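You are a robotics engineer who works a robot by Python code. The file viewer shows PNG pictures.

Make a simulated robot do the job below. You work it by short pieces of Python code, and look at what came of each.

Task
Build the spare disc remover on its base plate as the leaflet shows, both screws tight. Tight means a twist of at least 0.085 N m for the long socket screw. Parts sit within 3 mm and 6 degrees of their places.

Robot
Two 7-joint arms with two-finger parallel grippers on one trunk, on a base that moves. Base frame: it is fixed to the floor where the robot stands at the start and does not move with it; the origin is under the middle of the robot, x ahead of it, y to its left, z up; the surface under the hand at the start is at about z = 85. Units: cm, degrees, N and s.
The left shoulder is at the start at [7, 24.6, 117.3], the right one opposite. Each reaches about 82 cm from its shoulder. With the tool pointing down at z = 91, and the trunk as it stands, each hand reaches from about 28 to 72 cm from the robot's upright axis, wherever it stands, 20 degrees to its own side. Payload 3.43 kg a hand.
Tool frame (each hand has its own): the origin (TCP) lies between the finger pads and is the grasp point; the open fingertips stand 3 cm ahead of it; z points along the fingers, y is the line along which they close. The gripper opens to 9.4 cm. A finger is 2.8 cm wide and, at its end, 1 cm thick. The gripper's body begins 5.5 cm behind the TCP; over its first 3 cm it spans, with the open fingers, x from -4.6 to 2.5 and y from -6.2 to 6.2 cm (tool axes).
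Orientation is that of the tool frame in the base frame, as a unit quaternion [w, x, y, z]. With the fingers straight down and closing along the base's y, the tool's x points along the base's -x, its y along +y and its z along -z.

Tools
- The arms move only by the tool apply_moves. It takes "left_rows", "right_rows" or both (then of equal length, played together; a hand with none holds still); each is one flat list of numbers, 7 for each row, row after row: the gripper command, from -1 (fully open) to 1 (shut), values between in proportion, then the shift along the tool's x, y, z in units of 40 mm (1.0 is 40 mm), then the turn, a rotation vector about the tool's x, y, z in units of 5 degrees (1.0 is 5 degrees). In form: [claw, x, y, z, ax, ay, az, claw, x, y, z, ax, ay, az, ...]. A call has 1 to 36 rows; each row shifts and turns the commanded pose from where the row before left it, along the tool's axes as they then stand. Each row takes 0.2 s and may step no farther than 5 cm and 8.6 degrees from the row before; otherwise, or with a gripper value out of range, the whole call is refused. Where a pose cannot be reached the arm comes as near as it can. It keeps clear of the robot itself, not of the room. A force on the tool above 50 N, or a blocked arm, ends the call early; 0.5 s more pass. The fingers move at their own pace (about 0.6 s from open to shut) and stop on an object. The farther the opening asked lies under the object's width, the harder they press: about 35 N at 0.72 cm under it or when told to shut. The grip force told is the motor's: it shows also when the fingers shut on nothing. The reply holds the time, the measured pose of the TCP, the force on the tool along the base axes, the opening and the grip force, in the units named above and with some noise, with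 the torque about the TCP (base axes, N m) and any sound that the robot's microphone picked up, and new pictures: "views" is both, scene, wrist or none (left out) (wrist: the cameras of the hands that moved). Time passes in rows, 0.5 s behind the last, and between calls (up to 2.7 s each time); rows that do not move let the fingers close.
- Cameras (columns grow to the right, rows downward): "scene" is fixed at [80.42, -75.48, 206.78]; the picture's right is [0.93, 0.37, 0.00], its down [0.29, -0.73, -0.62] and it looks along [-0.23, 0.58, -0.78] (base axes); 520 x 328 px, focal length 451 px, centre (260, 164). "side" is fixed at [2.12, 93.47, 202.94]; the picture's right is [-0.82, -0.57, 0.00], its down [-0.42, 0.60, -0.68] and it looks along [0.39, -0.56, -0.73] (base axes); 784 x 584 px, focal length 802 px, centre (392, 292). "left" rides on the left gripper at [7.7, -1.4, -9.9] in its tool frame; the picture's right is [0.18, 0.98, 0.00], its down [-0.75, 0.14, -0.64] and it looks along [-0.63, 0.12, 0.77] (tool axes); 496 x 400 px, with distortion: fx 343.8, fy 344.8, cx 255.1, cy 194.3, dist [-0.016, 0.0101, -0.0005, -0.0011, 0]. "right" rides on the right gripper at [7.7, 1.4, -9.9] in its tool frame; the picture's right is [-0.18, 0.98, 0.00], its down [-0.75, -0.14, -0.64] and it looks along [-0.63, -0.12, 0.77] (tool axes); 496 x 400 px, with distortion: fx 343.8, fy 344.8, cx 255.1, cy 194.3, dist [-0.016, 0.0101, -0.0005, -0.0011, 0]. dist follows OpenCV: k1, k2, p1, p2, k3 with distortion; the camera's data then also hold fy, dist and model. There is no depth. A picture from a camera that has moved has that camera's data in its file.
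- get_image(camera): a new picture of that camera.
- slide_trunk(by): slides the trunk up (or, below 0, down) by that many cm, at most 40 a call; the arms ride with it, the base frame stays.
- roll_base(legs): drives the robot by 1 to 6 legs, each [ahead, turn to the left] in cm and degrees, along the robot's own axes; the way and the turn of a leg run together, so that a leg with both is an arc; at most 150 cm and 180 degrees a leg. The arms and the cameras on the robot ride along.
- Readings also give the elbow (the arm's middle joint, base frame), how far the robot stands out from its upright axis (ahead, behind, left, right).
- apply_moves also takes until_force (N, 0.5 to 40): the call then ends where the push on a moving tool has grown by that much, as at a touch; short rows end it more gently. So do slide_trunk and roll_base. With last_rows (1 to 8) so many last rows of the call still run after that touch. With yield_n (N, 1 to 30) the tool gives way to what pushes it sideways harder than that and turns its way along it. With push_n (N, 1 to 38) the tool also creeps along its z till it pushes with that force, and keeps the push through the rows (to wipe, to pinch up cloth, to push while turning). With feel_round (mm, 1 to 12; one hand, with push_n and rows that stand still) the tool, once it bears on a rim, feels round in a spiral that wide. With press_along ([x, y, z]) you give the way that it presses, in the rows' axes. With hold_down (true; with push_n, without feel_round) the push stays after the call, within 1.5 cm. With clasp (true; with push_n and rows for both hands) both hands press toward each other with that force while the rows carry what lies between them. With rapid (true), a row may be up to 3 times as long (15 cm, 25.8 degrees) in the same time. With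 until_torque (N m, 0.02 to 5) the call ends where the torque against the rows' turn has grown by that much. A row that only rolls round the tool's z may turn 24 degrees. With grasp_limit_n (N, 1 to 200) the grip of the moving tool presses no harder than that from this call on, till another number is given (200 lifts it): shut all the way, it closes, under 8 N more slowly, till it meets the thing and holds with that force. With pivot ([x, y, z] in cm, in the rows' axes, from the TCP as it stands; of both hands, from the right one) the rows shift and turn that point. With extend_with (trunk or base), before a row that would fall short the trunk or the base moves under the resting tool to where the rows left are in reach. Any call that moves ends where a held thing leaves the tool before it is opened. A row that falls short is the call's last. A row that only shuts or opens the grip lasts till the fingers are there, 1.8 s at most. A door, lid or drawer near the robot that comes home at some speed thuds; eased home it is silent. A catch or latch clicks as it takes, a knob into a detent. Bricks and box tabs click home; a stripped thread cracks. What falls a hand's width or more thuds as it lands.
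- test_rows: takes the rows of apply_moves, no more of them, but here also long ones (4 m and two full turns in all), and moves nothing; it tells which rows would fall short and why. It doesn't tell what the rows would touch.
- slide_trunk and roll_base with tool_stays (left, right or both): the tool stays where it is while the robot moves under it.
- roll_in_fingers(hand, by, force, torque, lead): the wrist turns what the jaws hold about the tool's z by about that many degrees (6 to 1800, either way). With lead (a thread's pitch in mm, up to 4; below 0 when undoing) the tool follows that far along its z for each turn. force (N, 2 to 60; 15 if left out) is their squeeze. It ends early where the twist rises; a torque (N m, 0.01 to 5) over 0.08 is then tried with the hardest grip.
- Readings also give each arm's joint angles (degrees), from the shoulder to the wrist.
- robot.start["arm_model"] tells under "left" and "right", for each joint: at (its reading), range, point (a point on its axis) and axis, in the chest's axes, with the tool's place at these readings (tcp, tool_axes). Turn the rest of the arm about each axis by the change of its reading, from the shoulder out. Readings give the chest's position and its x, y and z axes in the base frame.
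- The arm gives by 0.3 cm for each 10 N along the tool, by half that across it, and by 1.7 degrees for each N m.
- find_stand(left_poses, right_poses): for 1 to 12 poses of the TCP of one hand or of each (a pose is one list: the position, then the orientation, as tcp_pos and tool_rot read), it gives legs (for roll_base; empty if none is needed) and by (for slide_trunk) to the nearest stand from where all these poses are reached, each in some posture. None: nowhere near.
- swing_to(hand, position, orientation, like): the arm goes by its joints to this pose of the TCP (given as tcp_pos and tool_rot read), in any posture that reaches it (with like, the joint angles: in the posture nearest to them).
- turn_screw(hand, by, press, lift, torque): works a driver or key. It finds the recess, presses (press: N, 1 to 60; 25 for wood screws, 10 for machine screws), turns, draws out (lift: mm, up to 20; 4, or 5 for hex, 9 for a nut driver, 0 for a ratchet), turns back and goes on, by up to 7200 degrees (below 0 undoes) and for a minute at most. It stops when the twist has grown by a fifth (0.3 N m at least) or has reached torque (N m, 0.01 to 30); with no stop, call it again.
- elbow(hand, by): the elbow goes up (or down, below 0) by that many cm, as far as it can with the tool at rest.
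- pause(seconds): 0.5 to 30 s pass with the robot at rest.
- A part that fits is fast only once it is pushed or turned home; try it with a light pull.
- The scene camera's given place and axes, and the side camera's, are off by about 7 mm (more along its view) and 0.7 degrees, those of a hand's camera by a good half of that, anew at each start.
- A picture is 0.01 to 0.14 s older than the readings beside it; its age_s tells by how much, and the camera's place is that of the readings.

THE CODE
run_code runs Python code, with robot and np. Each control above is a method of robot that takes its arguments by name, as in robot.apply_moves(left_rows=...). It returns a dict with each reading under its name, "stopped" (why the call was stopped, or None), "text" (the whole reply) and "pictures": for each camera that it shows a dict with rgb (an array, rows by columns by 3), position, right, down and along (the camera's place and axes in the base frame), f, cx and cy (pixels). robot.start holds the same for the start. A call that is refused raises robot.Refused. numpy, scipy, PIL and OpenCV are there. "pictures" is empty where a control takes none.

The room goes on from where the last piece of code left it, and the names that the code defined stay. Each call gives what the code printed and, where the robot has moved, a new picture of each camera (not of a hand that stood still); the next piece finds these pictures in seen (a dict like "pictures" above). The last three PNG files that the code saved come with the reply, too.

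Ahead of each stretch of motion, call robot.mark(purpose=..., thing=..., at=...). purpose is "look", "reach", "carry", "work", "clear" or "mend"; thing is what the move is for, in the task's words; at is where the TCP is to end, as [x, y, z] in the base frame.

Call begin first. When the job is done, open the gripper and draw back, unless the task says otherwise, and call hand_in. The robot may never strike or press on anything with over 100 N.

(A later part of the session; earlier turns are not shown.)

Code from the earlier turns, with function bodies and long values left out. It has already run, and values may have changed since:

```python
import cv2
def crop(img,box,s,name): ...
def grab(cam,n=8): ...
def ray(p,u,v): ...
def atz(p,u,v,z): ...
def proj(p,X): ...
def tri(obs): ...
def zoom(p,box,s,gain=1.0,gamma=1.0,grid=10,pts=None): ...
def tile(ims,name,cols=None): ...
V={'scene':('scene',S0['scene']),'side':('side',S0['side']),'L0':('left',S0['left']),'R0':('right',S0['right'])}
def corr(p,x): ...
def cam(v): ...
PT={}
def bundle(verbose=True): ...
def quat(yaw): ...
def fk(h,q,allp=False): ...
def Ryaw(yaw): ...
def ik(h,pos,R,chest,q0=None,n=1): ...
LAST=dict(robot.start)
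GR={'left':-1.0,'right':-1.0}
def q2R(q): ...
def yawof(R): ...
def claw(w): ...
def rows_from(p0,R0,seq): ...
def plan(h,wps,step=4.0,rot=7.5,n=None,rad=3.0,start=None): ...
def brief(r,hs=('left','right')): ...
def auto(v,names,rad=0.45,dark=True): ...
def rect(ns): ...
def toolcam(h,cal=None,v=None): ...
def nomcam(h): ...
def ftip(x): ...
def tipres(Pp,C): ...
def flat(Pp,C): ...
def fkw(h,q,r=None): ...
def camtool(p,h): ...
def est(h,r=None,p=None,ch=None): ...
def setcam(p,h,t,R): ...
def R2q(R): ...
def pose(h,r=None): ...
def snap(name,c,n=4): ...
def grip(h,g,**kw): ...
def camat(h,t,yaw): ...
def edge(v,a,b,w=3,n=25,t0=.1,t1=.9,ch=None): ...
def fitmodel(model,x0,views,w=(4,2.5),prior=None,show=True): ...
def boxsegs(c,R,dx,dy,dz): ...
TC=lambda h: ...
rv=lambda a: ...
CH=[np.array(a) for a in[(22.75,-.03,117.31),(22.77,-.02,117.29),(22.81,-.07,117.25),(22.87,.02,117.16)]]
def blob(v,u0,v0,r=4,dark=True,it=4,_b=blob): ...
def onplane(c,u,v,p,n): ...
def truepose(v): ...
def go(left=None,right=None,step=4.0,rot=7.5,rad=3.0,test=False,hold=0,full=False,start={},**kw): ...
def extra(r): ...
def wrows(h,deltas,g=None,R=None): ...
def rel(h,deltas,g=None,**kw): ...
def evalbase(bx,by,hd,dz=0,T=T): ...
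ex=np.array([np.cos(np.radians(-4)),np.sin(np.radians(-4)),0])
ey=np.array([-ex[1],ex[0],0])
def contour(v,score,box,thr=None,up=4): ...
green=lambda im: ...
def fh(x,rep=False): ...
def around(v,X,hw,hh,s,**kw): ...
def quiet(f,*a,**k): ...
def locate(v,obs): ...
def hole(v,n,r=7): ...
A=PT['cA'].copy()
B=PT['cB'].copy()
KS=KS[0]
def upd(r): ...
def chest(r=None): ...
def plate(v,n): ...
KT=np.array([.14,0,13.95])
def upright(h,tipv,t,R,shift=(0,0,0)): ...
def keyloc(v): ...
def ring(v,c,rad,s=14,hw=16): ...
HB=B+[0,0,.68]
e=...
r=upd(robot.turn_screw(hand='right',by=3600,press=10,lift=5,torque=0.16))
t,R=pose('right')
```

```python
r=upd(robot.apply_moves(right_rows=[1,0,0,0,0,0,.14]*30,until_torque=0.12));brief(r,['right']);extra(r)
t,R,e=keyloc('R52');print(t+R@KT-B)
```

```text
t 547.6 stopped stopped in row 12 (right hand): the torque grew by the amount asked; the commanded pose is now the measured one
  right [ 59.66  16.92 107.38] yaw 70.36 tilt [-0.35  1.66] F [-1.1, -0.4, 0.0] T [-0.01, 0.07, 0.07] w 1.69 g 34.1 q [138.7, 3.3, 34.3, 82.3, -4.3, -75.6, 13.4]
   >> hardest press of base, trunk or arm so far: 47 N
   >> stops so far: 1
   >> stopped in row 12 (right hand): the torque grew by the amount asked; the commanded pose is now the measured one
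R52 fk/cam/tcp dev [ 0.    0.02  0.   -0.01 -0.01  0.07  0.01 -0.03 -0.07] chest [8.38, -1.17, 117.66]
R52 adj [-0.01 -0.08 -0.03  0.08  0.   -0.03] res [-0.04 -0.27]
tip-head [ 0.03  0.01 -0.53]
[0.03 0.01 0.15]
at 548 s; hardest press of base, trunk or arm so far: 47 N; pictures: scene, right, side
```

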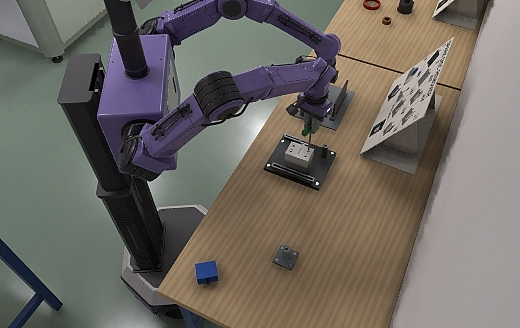

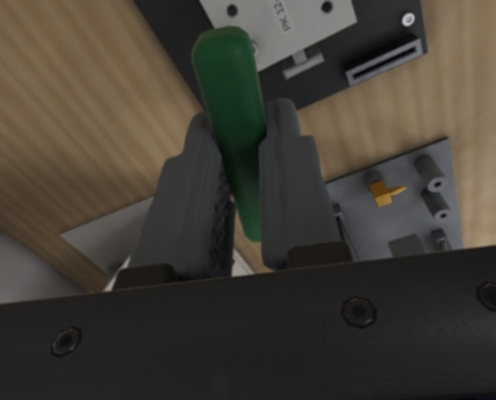

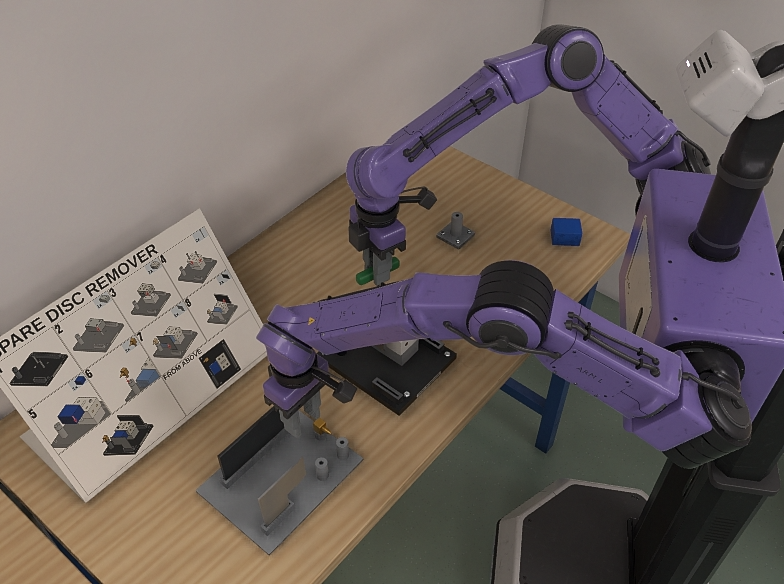

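```python
robot.mark(purpose='carry',thing='hex key',at=[KS[0],KS[1],99.7])
go(right=[(t+[0,0,3.0],72.5,None)],step=1.5)
snap('R53','right')
r=upd(robot.roll_base(legs=[[0,-18]],tool_stays='left'));CH[:]=[np.array(r['chest position'])];brief(r);extra(r);print(r['chest position'],r['robot x, y, heading'])
tg=KS+[0,0,.9]-Ryaw(86)@KT
go(right=[(tg+[0,.5,2],86,None),(tg,86,None)],step=3.5,rad=2,hold=1)
snap('R54','right');snap('side54','side',6);snap('scene54','scene',6)
t,R=pose('right');print(t+R@KT-KS);ax=[t+R@KT,KS]
tile([zoom(V['R54'][1],(180,0,330,110),4,gamma=.7,pts=proj(cam('R54'),ax+[PT['kNR'],PT['kFL']])),around('side54',ax,16,18,12,gamma=.8),around('scene54',ax,12,14,16,gamma=.8)],'a.png')
tile([ring('R53',B+[0,0,.5],.45),zoom(V['R21'][1],(180,0,330,110),4,gamma=.7)],'b.png')
```

```text
rows 4 t 549.1 stopped None
  right [ 59.58  16.76 110.38] yaw 72.38 tilt [0.2  0.11] F [-0.3, -0.1, -0.4] T [0.04, 0.01, -0.01] w 1.69 g 35.1 q [140.8, 3.0, 35.2, 80.1, -1.8, -81.9, 13.6]
   >> hardest press of base, trunk or arm so far: 47 N
   >> stops so far: 1
R53 fk/cam/tcp dev [ 0.02  0.03 -0.01 -0.02 -0.04  0.02 -0.02 -0.02  0.01] chest [8.37, -1.17, 117.66]
t 552.6 stopped None
  left [55.9  42.39 96.96] yaw -3.94 tilt [ 0.12 -0.16] F [0.5, 1.3, 0.4] T [-0.03, -0.01, 0.0] w 3.33 g 0.1 q [139.2, 11.7, -9.3, 92.2, 10.7, -53.3, -10.2]
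  right [ 62.69   0.22 110.38] yaw 54.84 tilt [0.04 0.02] F [0.2, 0.2, -1.1] T [0.01, 0.01, -0.02] w 1.69 g 34.6 q [140.7, 2.7, 35.0, 79.7, -1.3, -82.2, 13.1]
   >> hardest press of base, trunk or arm so far: 47 N
   >> stops so far: 1
[8.4, -1.17, 117.66] [8.44, -1.37, 8.2]
rows 8 t 555.0 stopped None
  right [ 64.34 -17.68 105.61] yaw 85.89 tilt [0.15 0.18] F [0.0, -0.5, -1.1] T [-0.01, 0.02, 0.0] w 1.69 g 34.9 q [141.9, 30.7, 29.0, 95.2, -23.4, -77.8, -25.6]
   >> hardest press of base, trunk or arm so far: 47 N
   >> stops so far: 1
R54 fk/cam/tcp dev [ 0.03  0.03  0.01 -0.02  0.07  0.06 -0.03 -0.12 -0.07] chest [8.43, -1.24, 117.65]
[-0.08 -0.19  0.84]
at 555 s; hardest press of base, trunk or arm so far: 47 N; pictures: scene, right, side, a.png, b.png
```

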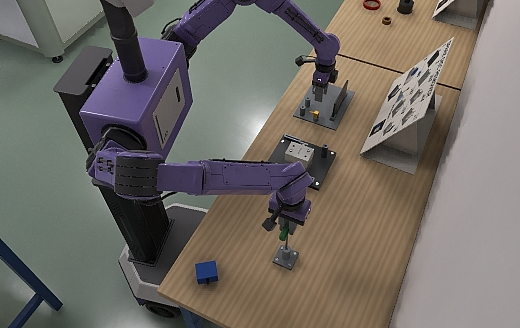

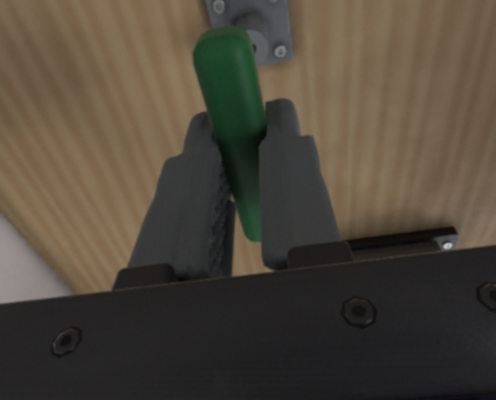

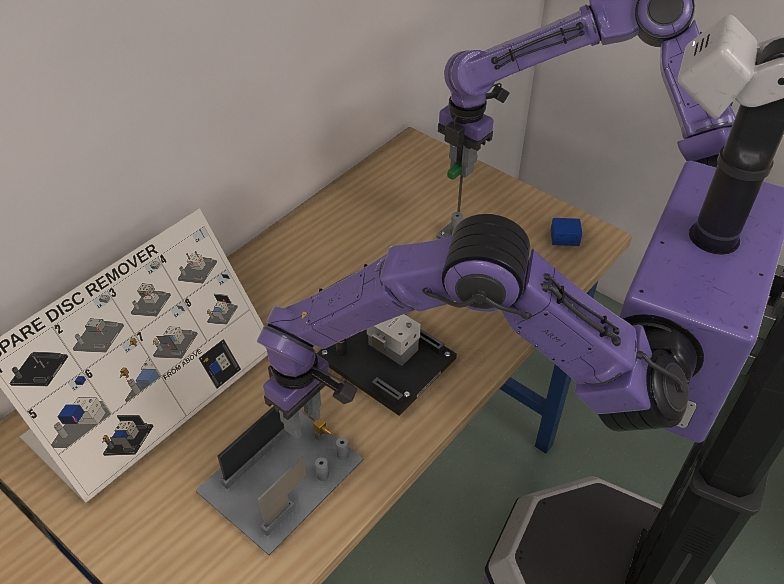

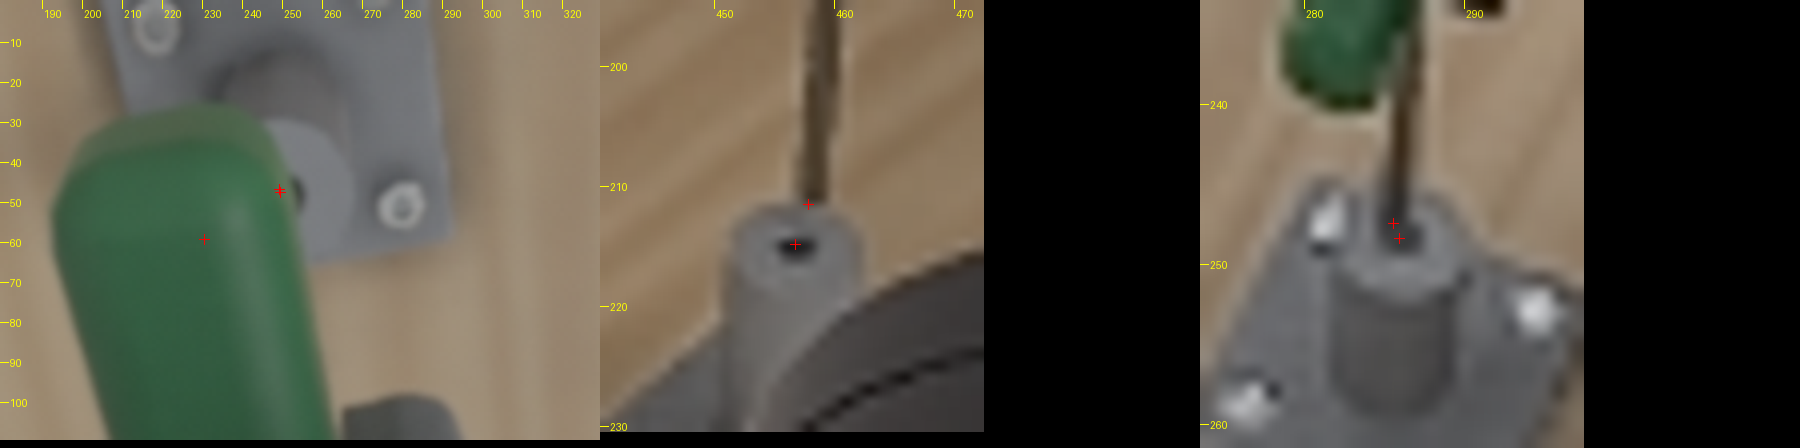

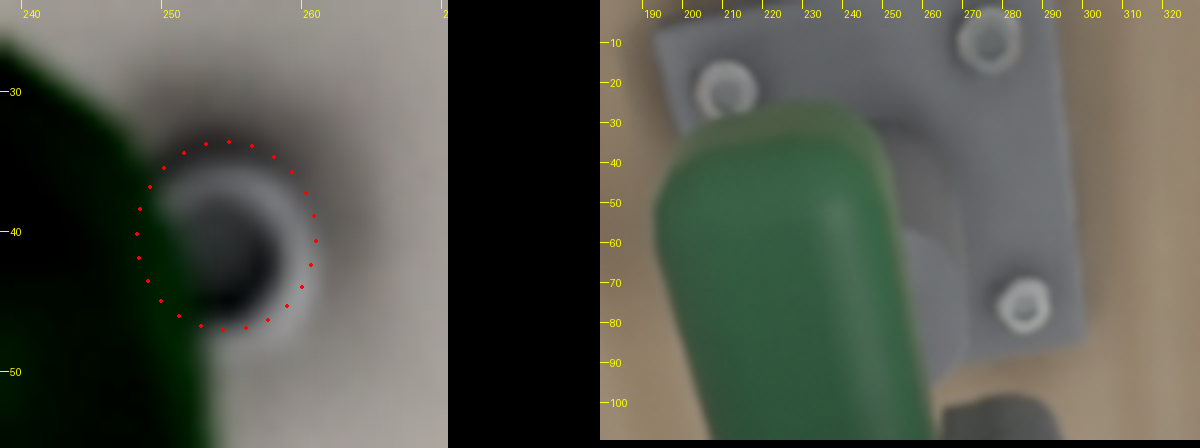

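```python
r=rel('right',[(.05,.18,-.2),(0,0,-.2),(0,0,-.3),(0,0,-.3),(0,0,-.4)]+[(0,0,-.5)]*8+[(0,0,-.25)]*4,until_force=4)
t,R=pose('right');print(t,t+R@KT-KS)
sd,sc=cam('side54'),cam('scene54')
cs=[tri([(sd,*a),(sc,*b)]) for a,b in(((581.8,232.8),(194.3,263.4)),((553.2,231.5),(214.5,260)),((552.3,217.3),(216.7,275)),((579.6,218.3),(196,278.7)))]
for c in cs: print(c)
print([atz(sc,u,v,88.5) for u,v in[(194.3,263.4),(214.5,260),(216.7,275),(196,278.7)]],atz(cam('R0'),66.5,36.3,88.5),atz(sd,551.8,244.6,84.9),atz(sd,579.3,245.6,84.9))
```

```text
t 559.0 stopped stopped in row 17 (right hand): the force on the tool changed by as much as was asked; the commanded pose now lies on the row's line, as far along as the tool got
  right [ 64.53 -17.32  99.76] yaw 85.81 tilt [-0.12  0.09] F [-2.0, -1.7, 0.5] T [-0.08, 0.15, -0.01] w 1.69 g 34.7 q [135.5, 29.1, 27.5, 95.6, -28.6, -69.0, -27.2]
   >> hardest press of base, trunk or arm so far: 47 N
   >> stops so far: 1
   >> stopped in row 17 (right hand): the force on the tool changed by as much as was asked; the commanded pose now lies on the row's line, as far along as the tool got
[ 64.53 -17.32  99.76] [ 0.05  0.15 -5.02]
(array([ 41.55, -30.46,  88.52]), [array([0.1, 0. ]), array([0.1, 0. ])])
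(array([ 46.51, -27.36,  88.51]), [array([0.5, 0. ]), array([ 0.4, -0. ])])
(array([ 48.9 , -31.26,  88.42]), [array([-0.1, -0. ]), array([-0.,  0.])])
(array([ 44.02, -34.38,  88.43]), [array([-0., -0.]), array([-0., -0.])])
[array([ 41.52, -30.46,  88.5 ]), array([ 46.41, -27.39,  88.5 ]), array([ 48.93, -31.29,  88.5 ]), array([ 44.05, -34.4 ,  88.5 ])] [ 48.84 -31.16  88.5 ] [ 46.31 -27.3   84.9 ] [ 41.44 -30.45  84.9 ]
at 559 s; hardest press of base, trunk or arm so far: 47 N; pictures: scene, right, side
```

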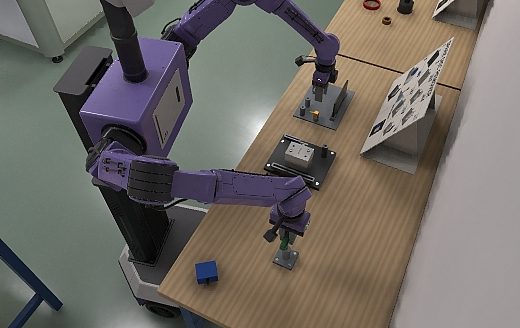

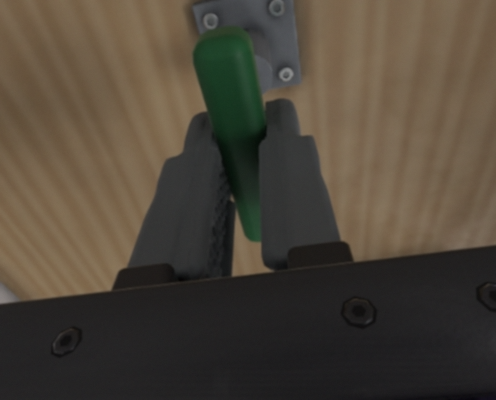

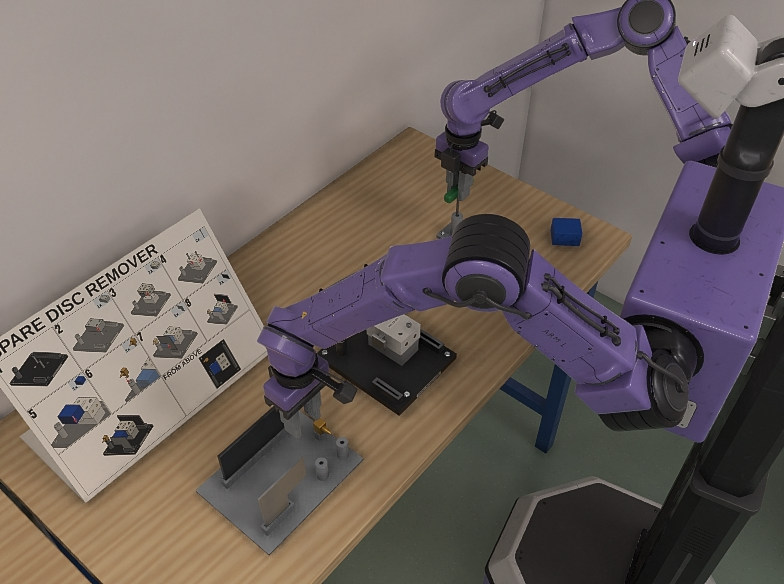

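```python
BL=np.mean([c[0] for c in cs],0);print(BL)
robot.mark(purpose='clear',thing='hex key',at=[t[0],t[1],104])
grip('right',claw(4))
robot.mark(purpose='reach',thing='blue pusher block of the disc remover',at=[BL[0],BL[1],BL[2]+1.15])
go(right=[((t[0],t[1],104.3),86,claw(4.2)),((56,-23.3,103),102,claw(7)),((BL[0]+.3,BL[1]+.2,96),122.3,claw(7.8)),((BL[0],BL[1],93.3),122.3,None)],step=3,rad=[1.6,3,2],hold=1)
snap('R55','right')
zoom(V['R55'][1],(150,20,360,190),5,gamma=.5).save('a.png')
```

```text
[ 45.24 -30.87  88.47]
t 559.6 stopped None
  right [ 64.6  -17.2   99.74] yaw 85.80 tilt [-0.19  0.04] F [-0.2, 0.0, -0.1] T [-0.03, 0.01, 0.04] w 3.99 g 0.0 q [135.3, 28.9, 27.6, 95.4, -28.5, -69.0, -27.1]
rows 13 t 563.3 stopped None
  right [ 45.03 -31.09  93.19] yaw 122.18 tilt [0.05 0.24] F [0.4, -0.2, -0.6] T [-0.02, 0.0, -0.02] w 7.88 g 0.0 q [149.9, 116.4, 25.0, 139.1, -65.4, -127.3, -34.3]
   >> hardest press of base, trunk or arm so far: 47 N
   >> stops so far: 1
R55 fk/cam/tcp dev [ 0.06 -0.    0.02 -0.05  0.06  0.03 -0.07 -0.05 -0.06] chest [8.29, -1.32, 117.85]
at 563 s; hardest press of base, trunk or arm so far: 47 N; pictures: scene, right, side, a.png
```

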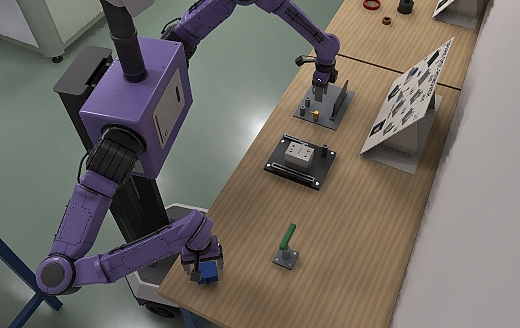

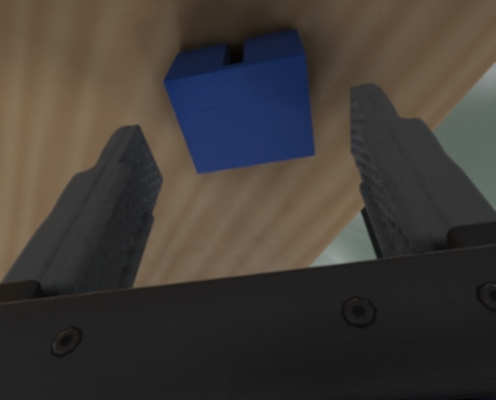

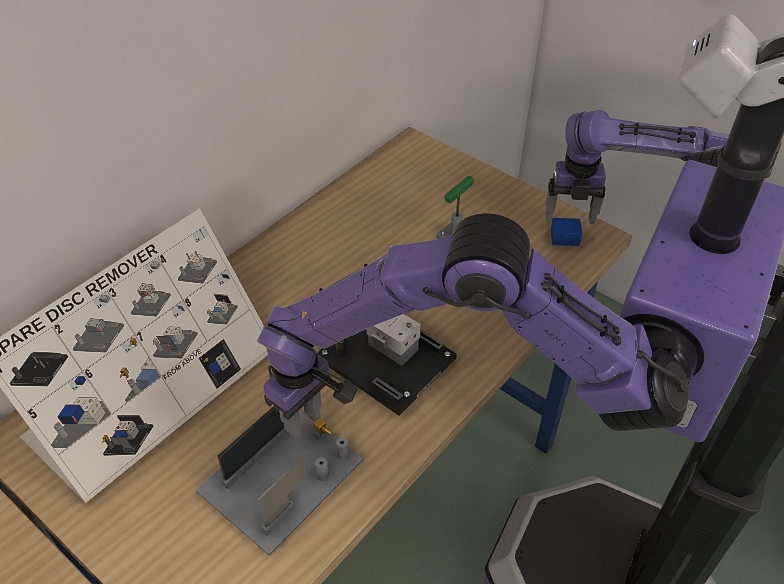

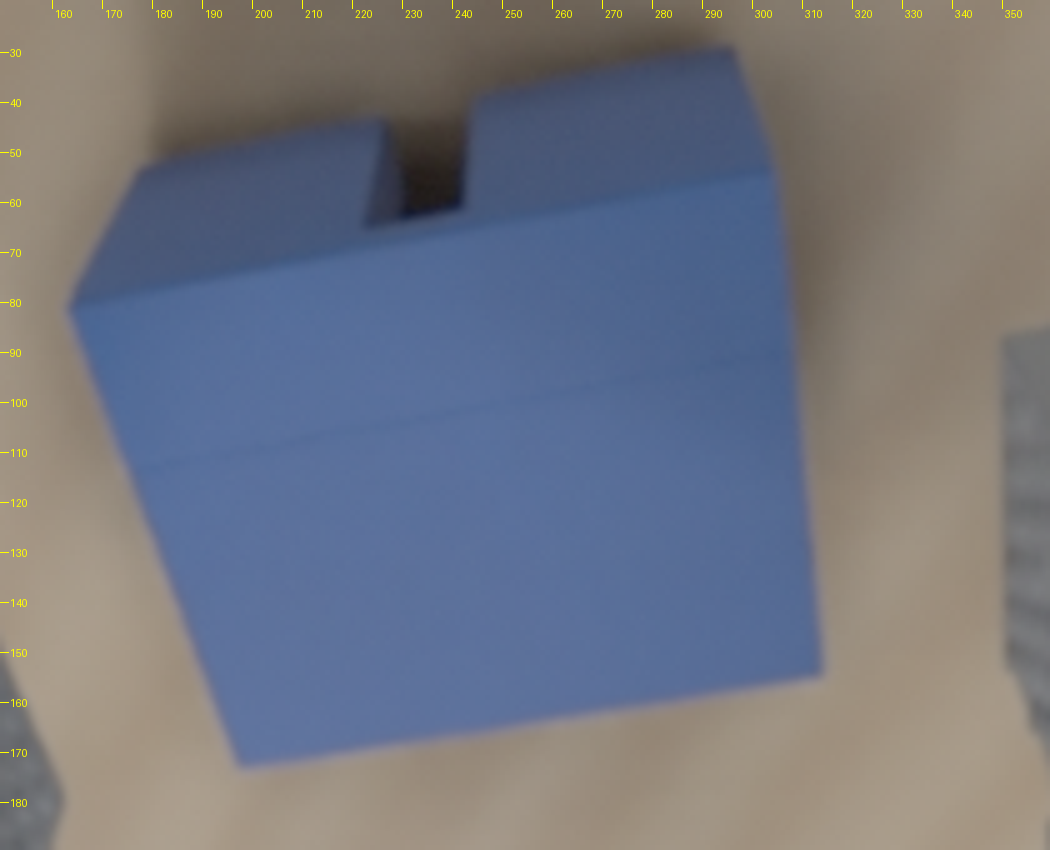

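```python
print(LAST['right_elbow'],LAST['stands out'])
x=fitmodel(lambda x:boxsegs(np.r_[x[:2],88.47],Ryaw(x[2]),*x[3:6]),[45.24,-30.87,122.3,4.62,5.8,3.6],[('R55',cam('R55'),[0,1,2,3,(4,.05,.35),(4,.65,.95),5,6])],w=(5,3,2.5))
go(right=[((x[0],x[1],92.3),x[2],None),((x[0],x[1],88.47+1.25),x[2],claw(7.3))],step=1.2,rad=.6,until_force=6)
snap('R56','right');BD=tuple(x[3:6])
y=fitmodel(lambda y:boxsegs(y[:3],rv(y[3:6]),*BD),[0,0,1.2,0,0,0],[('R56',TC('right'),[0,1,2,3,(4,.05,.35),(4,.65,.95),5,6])],w=(9,4,2.5))
tile([zoom(V['L31'][1],(150,15,260,105),7,gamma=.7),zoom(V['L26'][1],(285,0,395,90),7,gamma=.7)],'b.png')
```

```text
[18.77, -51.46, 106.3] [58.4, 27.2, 41.8, 59.0]
R55/0 0.08±0.18; R55/1 0.02±0.14; R55/2 -0.00±0.09; R55/3 -0.09±0.11; R55/4 0.03±0.07; R55/4 -0.03±0.09; R55/5 -0.36±0.08; R55/6 0.04±0.09; 
fit [ 45.13 -30.84 122.55   4.7    5.74   3.58]
rows 5 t 565.5 stopped None
  right [ 45.35 -30.86  89.65] yaw 122.63 tilt [ 0.08 -0.37] F [-0.2, -0.4, -0.2] T [-0.04, 0.0, -0.01] w 7.21 g 0.0 q [152.3, 119.8, 16.8, 136.9, -75.0, -124.3, -38.3]
   >> hardest press of base, trunk or arm so far: 47 N
   >> stops so far: 1
R56 fk/cam/tcp dev [ 0.   -0.01  0.03 -0.05  0.11 -0.03  0.05 -0.09 -0.02] chest [8.3, -1.31, 117.81]
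R56/0 0.04±0.29; R56/1 0.14±0.08; R56/2 -0.03±0.07; R56/3 -0.19±0.07; R56/4 0.17±0.07; R56/4 0.05±0.08; R56/5 -0.62±0.14; R56/6 0.40±0.17; 
fit [-0.08  0.16  1.17  0.24 -0.08  0.15]
at 566 s; hardest press of base, trunk or arm so far: 47 N; pictures: scene, right, side, b.png
```

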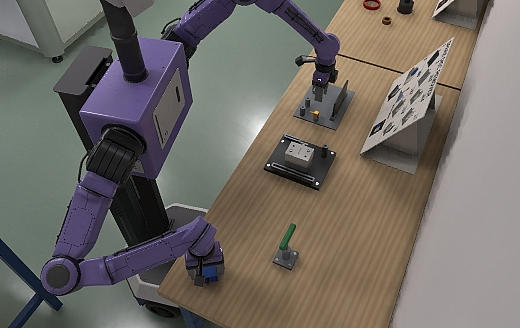

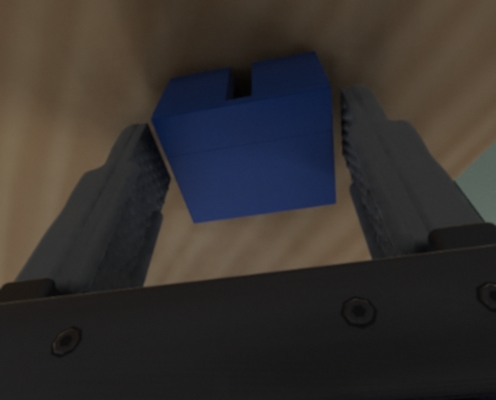

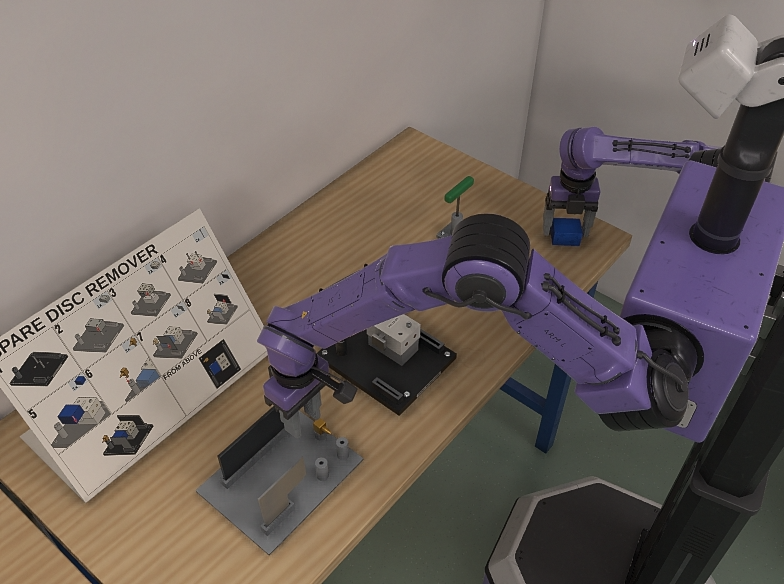

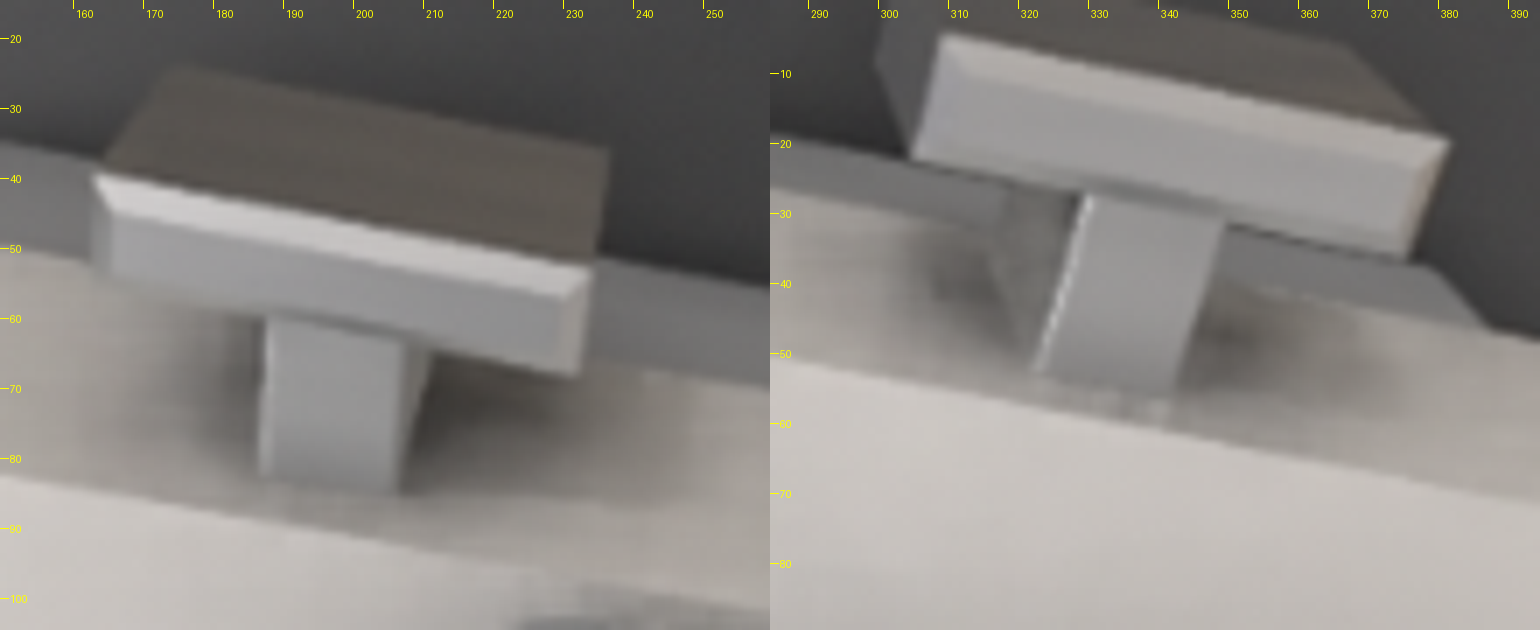

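```python
r=upd(robot.apply_moves(right_rows=[1,0,.03,0,0,0,0]+[1,0,0,0,0,0,0]));GR['right']=1;brief(r,['right'])
assert 5.5<r['right_gripper_width']<5.9
robot.mark(purpose='carry',thing='blue pusher block of the disc remover',at=[57.15,21.4,94.5])
t,R=pose('right')
go(right=[((t[0]+1,t[1]+.5,95),120,None),((50.1,-3.3,103),80,None)],step=3.5,rad=3)
print(LAST['right_elbow'],LAST['stands out'])
```

```text
t 566.5 stopped None
  right [ 45.24 -30.85  89.65] yaw 122.71 tilt [-0.03 -0.28] F [-0.7, 0.6, 0.5] T [0.02, 0.05, 0.0] w 5.76 g 35.1 q [152.0, 119.9, 17.0, 137.0, -74.9, -124.3, -38.5]
rows 12 t 569.5 stopped None
  right [ 49.91  -3.4  102.89] yaw 80.30 tilt [0.04 0.09] F [-0.5, 0.7, -0.1] T [0.04, 0.0, 0.01] w 5.76 g 35.1 q [138.0, 24.3, 49.0, 116.8, -34.4, -71.2, 14.0]
   >> hardest press of base, trunk or arm so far: 47 N
   >> stops so far: 1
[39.47, -31.63, 136.73] [58.4, 27.2, 41.8, 41.8]
at 570 s; hardest press of base, trunk or arm so far: 47 N; pictures: scene, right, side
```

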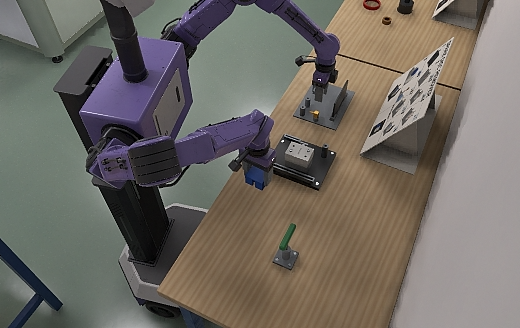

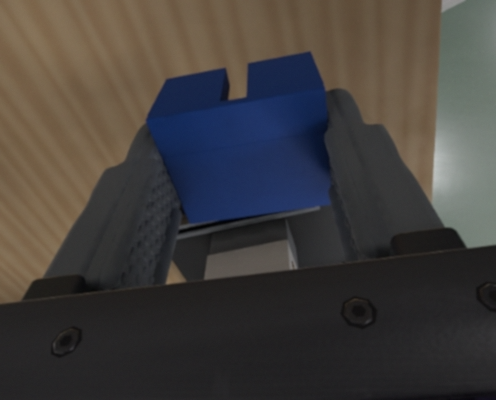

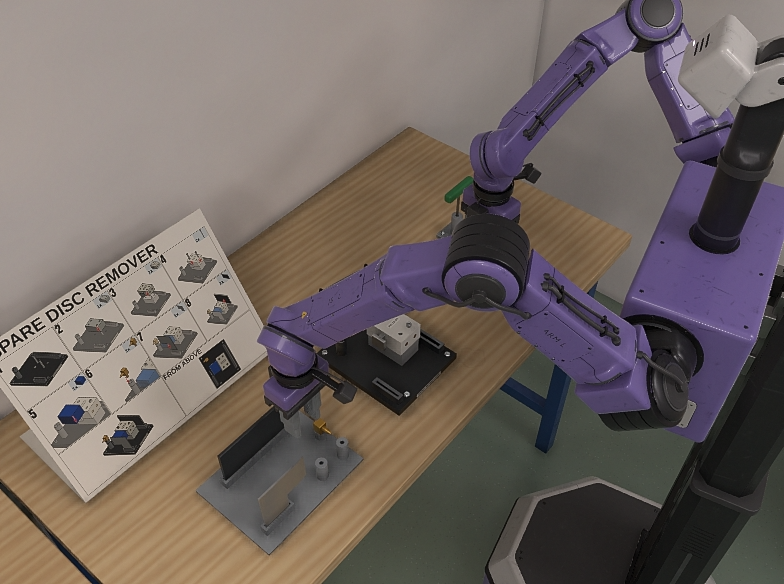

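```python
snap('R57','right')
r=upd(robot.roll_base(legs=[[5,18]],tool_stays='left'));CH[:]=[np.array(r['chest position'])];brief(r);print(r['chest position'],r['robot x, y, heading'])
cc=np.mean([PT[n] for n in('cA','cB','cpA','cpB')],0)
loc=lambda X:np.array([(X-cc)@ex,(X-cc)@ey,X[2]])
quiet(locate,'L31',[('cpA',(130.7,113.7))]+[(n,blob('L31',*proj(cam('L31'),PT[n])[0],r=10,dark=False)) for n in('bNR','bFR')])
print('rail',[loc(atz(cam('L31'),u,v,92.72)) for u,v in[(162.6,39),(234.4,52.6),(232.3,68.5),(162.4,54.6)]],[loc(atz(cam('L26'),u,v,92.72)) for u,v in[(308.8,4),(381.6,19.5),(375.5,36.8),(304.8,22.3)]])
print('cyl edge',[loc(atz(cam('L31'),u,v,93.26)) for u,v in[(152,82.8),(200,91.8)]],[loc(atz(cam('L26'),u,v,93.26)) for u,v in[(290,52),(390,70.5)]])
y=fitmodel(lambda y:boxsegs(y[:3],rv(y[3:6]),y[6],5.78,y[7]),[-.08,0,1.2,0,0,0,4.7,3.58],[('R57',TC('right'),[0,(1,.02,.2),2,(4,.05,.35),(4,.65,.95),5,6])],w=(5,3,2.5),prior=lambda y:[y[3]/.2,y[4]/.2,y[5]/.2])
Rb=rv(y[3:6]);print('seam',[Rb.T@(onplane(TC('right'),u,v,y[:3],Rb[:,2])-y[:3]) for u,v in[(246,141)]],[Ryaw(x[2]).T@(atz(cam('R55'),u,v,88.47)-np.r_[x[:2],88.47]) for u,v in[(180,113),(300,91),(163,81),(304.3,53.3)]])
tg=cc+ey*5.4;tg[2]=101
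go(right=[(tg+[0,-1.5,1.5],86,None),(tg,86,None)],step=3,rad=1.5,hold=1)
snap('R58','right');snap('side58','side',6)
zoom(V['R58'][1],(125,0,365,160),6,gamma=.55,pts=proj(cam('R58'),[PT[n] for n in('cpA','cpB','rF','rN')]+[A+[0,0,.5],B+[0,0,.5]])).save('a.png')
```

```text
R57 fk/cam/tcp dev [-0.03 -0.    0.    0.03  0.08 -0.03  0.02 -0.07  0.02] chest [8.3, -1.31, 117.81]
CHEST MOVED [ 13.11   0.27 117.75]
t 573.6 stopped None
  left [55.78 42.48 96.92] yaw -3.56 tilt [ 0.02 -0.07] F [0.0, 0.3, 1.4] T [0.02, 0.02, -0.02] w 3.33 g 0.1 q [133.7, -2.8, 6.1, 84.6, 12.1, -57.4, -6.1]
  right [ 53.33  11.23 102.91] yaw 98.46 tilt [-0.11  0.03] F [-0.4, -0.6, -1.3] T [0.02, -0.02, 0.02] w 5.76 g 34.9 q [138.3, 23.9, 48.6, 116.5, -33.8, -70.9, 13.4]
[13.11, 0.27, 117.75] [13.33, 0.32, 26.0]
rail [array([-1.4 ,  4.35, 92.72]), array([ 1.43,  4.37, 92.72]), array([ 1.44,  3.73, 92.72]), array([-1.4 ,  3.75, 92.72])] [array([-1.42,  4.38, 92.72]), array([ 1.42,  4.38, 92.72]), array([ 1.44,  3.76, 92.72]), array([-1.4 ,  3.76, 92.72])]
cyl edge [array([-1.68,  2.74, 93.26]), array([ 0.27,  2.72, 93.26])] [array([-1.77,  2.75, 93.26]), array([ 2.3 ,  2.79, 93.26])]
R57/0 -0.02±0.25; R57/1 -0.08±0.23; R57/2 -0.09±0.60; R57/4 0.02±0.05; R57/4 -0.02±0.05; R57/5 0.01±0.13; R57/6 -0.06±0.08; 
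fit [-0.12 -0.03  1.21  0.07 -0.01 -0.12  4.79  3.49]
seam [array([ 1.01,  0.16, -0.  ])] [array([ 0.88, -2.64,  0.  ]), array([0.89, 2.52, 0.  ]), array([ 2.35, -2.86,  0.  ]), array([2.36, 2.85, 0.  ])]
rows 6 t 575.5 stopped None
  right [ 57.23  21.34 101.09] yaw 86.28 tilt [0.17 0.23] F [0.4, 0.9, -1.1] T [0.0, 0.02, -0.01] w 5.76 g 34.9 q [127.4, 6.4, 49.7, 90.4, -27.2, -72.9, 19.4]
   >> hardest press of base, trunk or arm so far: 47 N
   >> stops so far: 1
R58 fk/cam/tcp dev [ 0.02  0.07 -0.01 -0.04 -0.06  0.03 -0.   -0.08 -0.  ] chest [13.27, 0.28, 117.76]
at 576 s; hardest press of base, trunk or arm so far: 47 N; pictures: scene, right, side, a.png
```

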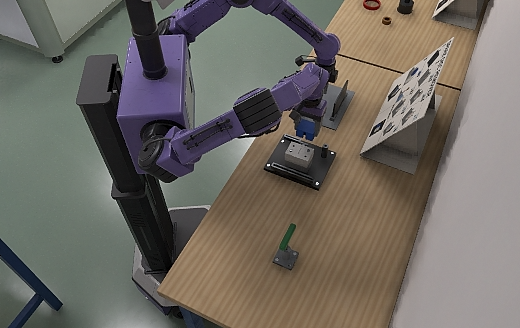

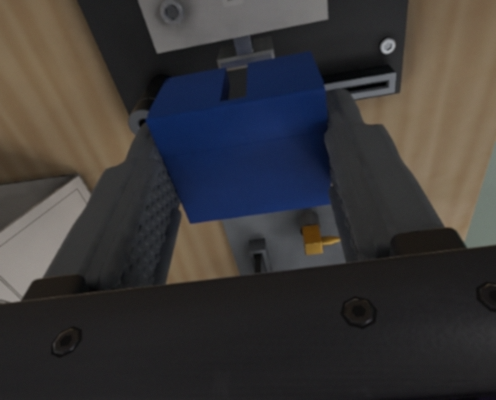

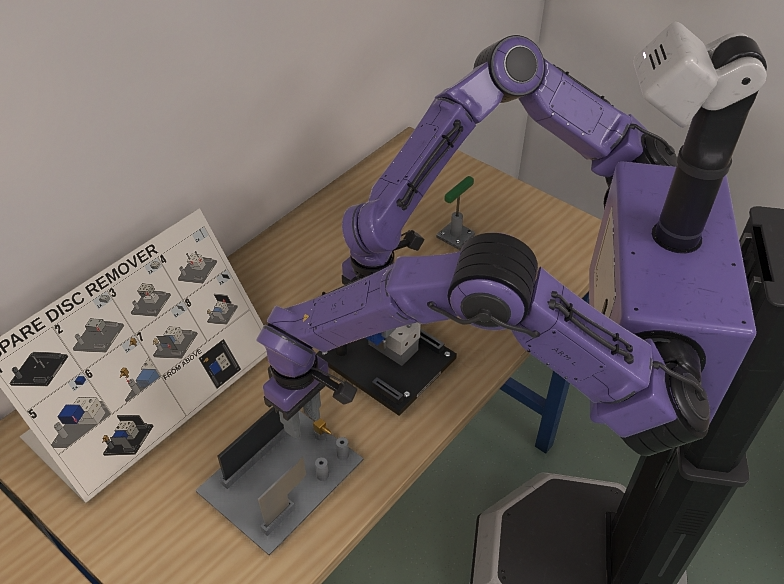

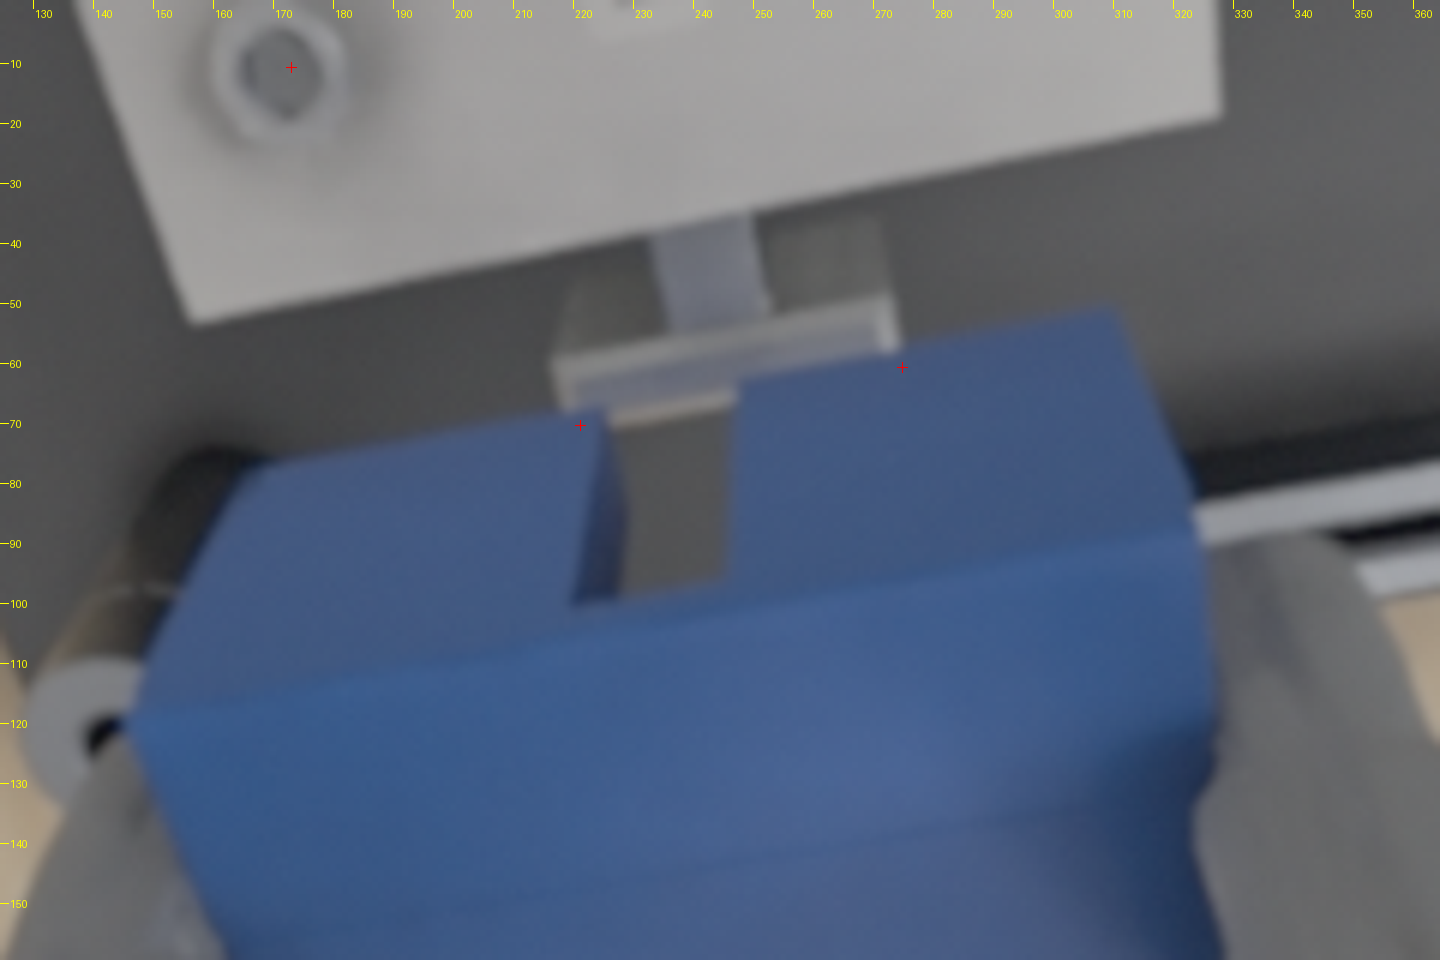

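```python
W=lambda a,b,z:np.r_[(cc+a*ex+b*ey)[:2],z]
c=TC('right');zt_,zb_=1.2,4.75
tp=lambda u,v,z:onplane(c,u,v,np.array([0,0,z]),np.array([0,0,1.]))
print('top face',tp(145,118.3,zt_),tp(325.5,87.3,zt_),'seam',tp(240,143,zt_),tp(290,135.7,zt_))
print('bottom',tp(166.5,76.8,zb_),tp(310.3,50.5,zb_),'slot',tp(225.3,67.3,zb_),tp(247.2,63,zb_),'lip',tp(229.2,85,zb_))
t,R=locate('R58',[(W(4,2.8,93.26),(156.2,53.8)),(W(-4,2.8,93.26),(328.2,19)),(W(1.42,3.76,92.72),(216,59.2)),(W(-1.42,3.76,92.72),(272.8,48.2)),('bNL',blob('R58',387.5,46,10,False))])
print(t,yawof(R))
```

```text
top face [ 2.32 -2.88  1.2 ] [2.29 2.88 1.2 ] seam [ 0.86 -0.08  1.2 ] [0.83 1.62 1.2 ]
bottom [ 2.32 -2.89  4.75] [2.29 2.87 4.75] slot [ 2.25 -0.48  4.75] [2.26 0.4  4.75] lip [ 1.53 -0.5   4.75]
R58 adj [ 0.04 -0.05  0.02  0.03 -0.01  0.1 ] res [ 0.11 -1.03 -0.2   0.58 -0.19  0.08  0.34  0.34  0.04 -0.14]
[ 57.19  21.32 101.04] 86.19796789083067
at 576 s; hardest press of base, trunk or arm so far: 47 N; pictures: none, as the robot has not moved
```

```python
BP=np.array([1.2,-.02,4.75]);aim=W(0,4.07,92.82)
tg=aim+[0,0,.6]-Ryaw(86.2)@BP;print(tg)
go(right=[(tg,86.2,None)],step=1.2,start={'right':(t,R)},hold=1)
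snap('R59','right')
def corner(v,X,w=4):
    g=np.asarray(V[v][1]['rgb'],np.float32).mean(2);u=proj(cam(v),X).astype(np.float32).reshape(1,1,2)
    return tuple(map(float,cv2.cornerSubPix(g,u,(w,w),(-1,-1),(3,40,.01))[0,0]))
t,R=pose('right');print('by readings',t+R@BP-aim)
zoom(V['R59'][1],(105,0,425,120),4.5,gamma=.55,pts=proj(cam('R59'),[PT['bNL'],W(4,2.8,93.26),W(-4,2.8,93.26),PT['cpA']])).save('b.png')
```

```text
[57.13 21.33 98.17]
rows 4 t 576.8 stopped None
  right [57.06 21.47 98.07] yaw 86.32 tilt [0.13 0.11] F [0.6, -0.7, -1.2] T [0.01, 0.01, 0.02] w 5.76 g 35.6 q [124.9, 4.9, 47.9, 90.6, -29.9, -68.8, 18.9]
   >> hardest press of base, trunk or arm so far: 47 N
   >> stops so far: 1
R59 fk/cam/tcp dev [ 0.03 -0.02 -0.01 -0.1   0.05  0.03  0.04 -0.02 -0.02] chest [13.28, 0.29, 117.76]
by readings [-0.06  0.15  0.5 ]
at 577 s; hardest press of base, trunk or arm so far: 47 N; pictures: scene, right, side, b.png
```

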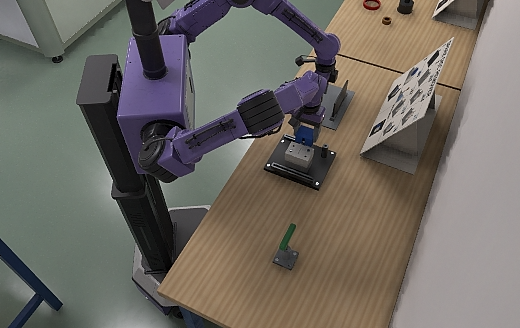

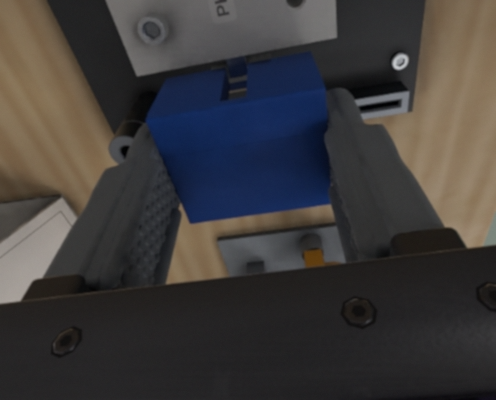

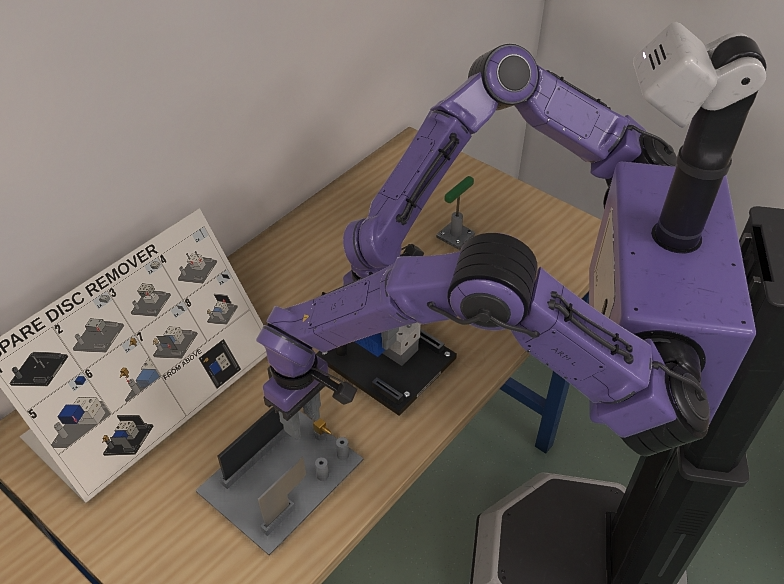

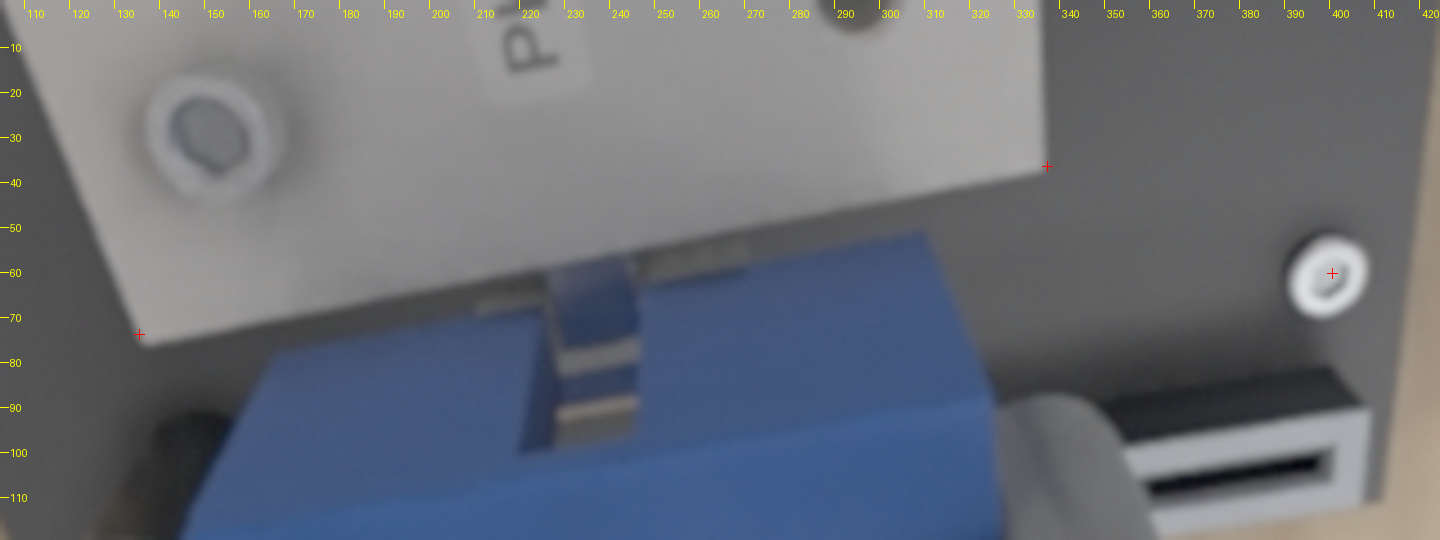

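```python
t,R=locate('R59',[(W(4,2.8,93.26),(136.2,76.8)),(W(-4,2.8,93.26),(337.6,37.8)),('bNL',(399.8,61))]);e=t+R@BP-aim;print(e,yawof(R))
print('rail seen',[loc(atz(cam('R59'),*u,92.72)) for u in[(237,76),(237,91.3)]])
r=rel('right',[(-e[0]*.7,-e[1]*.7,-.15),(0,0,-.15),(0,0,-.2),(0,0,-.2),(0,0,-.3)]+[(0,0,-.45)]*5+[(0,0,-.22)]*5,until_force=7)
t,R=pose('right');print(t+R@BP-aim)
```

```text
R59 adj [-0.02 -0.06 -0.04  0.02  0.01  0.13] res [-0.07 -0.85 -0.33  0.55  0.54  0.23]
[-0.07  0.08  0.49] 86.21798171816721
rail seen [array([ 0.08,  3.73, 92.72]), array([ 0.22,  4.38, 92.72])]
t 580.3 stopped stopped in row 15 (right hand): the force on the tool changed by as much as was asked; the commanded pose now lies on the row's line, as far along as the tool got
  right [57.21 21.44 94.5 ] yaw 86.24 tilt [-0.16 -0.36] F [-2.4, -2.5, -0.4] T [-0.03, 0.01, -0.02] w 5.76 g 34.4 q [120.6, 3.4, 46.3, 89.2, -33.2, -65.6, 18.6]
   >> hardest press of base, trunk or arm so far: 47 N
   >> stops so far: 1
   >> stopped in row 15 (right hand): the force on the tool changed by as much as was asked; the commanded pose now lies on the row's line, as far along as the tool got
[ 0.07  0.09 -3.06]
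at 580 s; hardest press of base, trunk or arm so far: 47 N; pictures: scene, right, side
```

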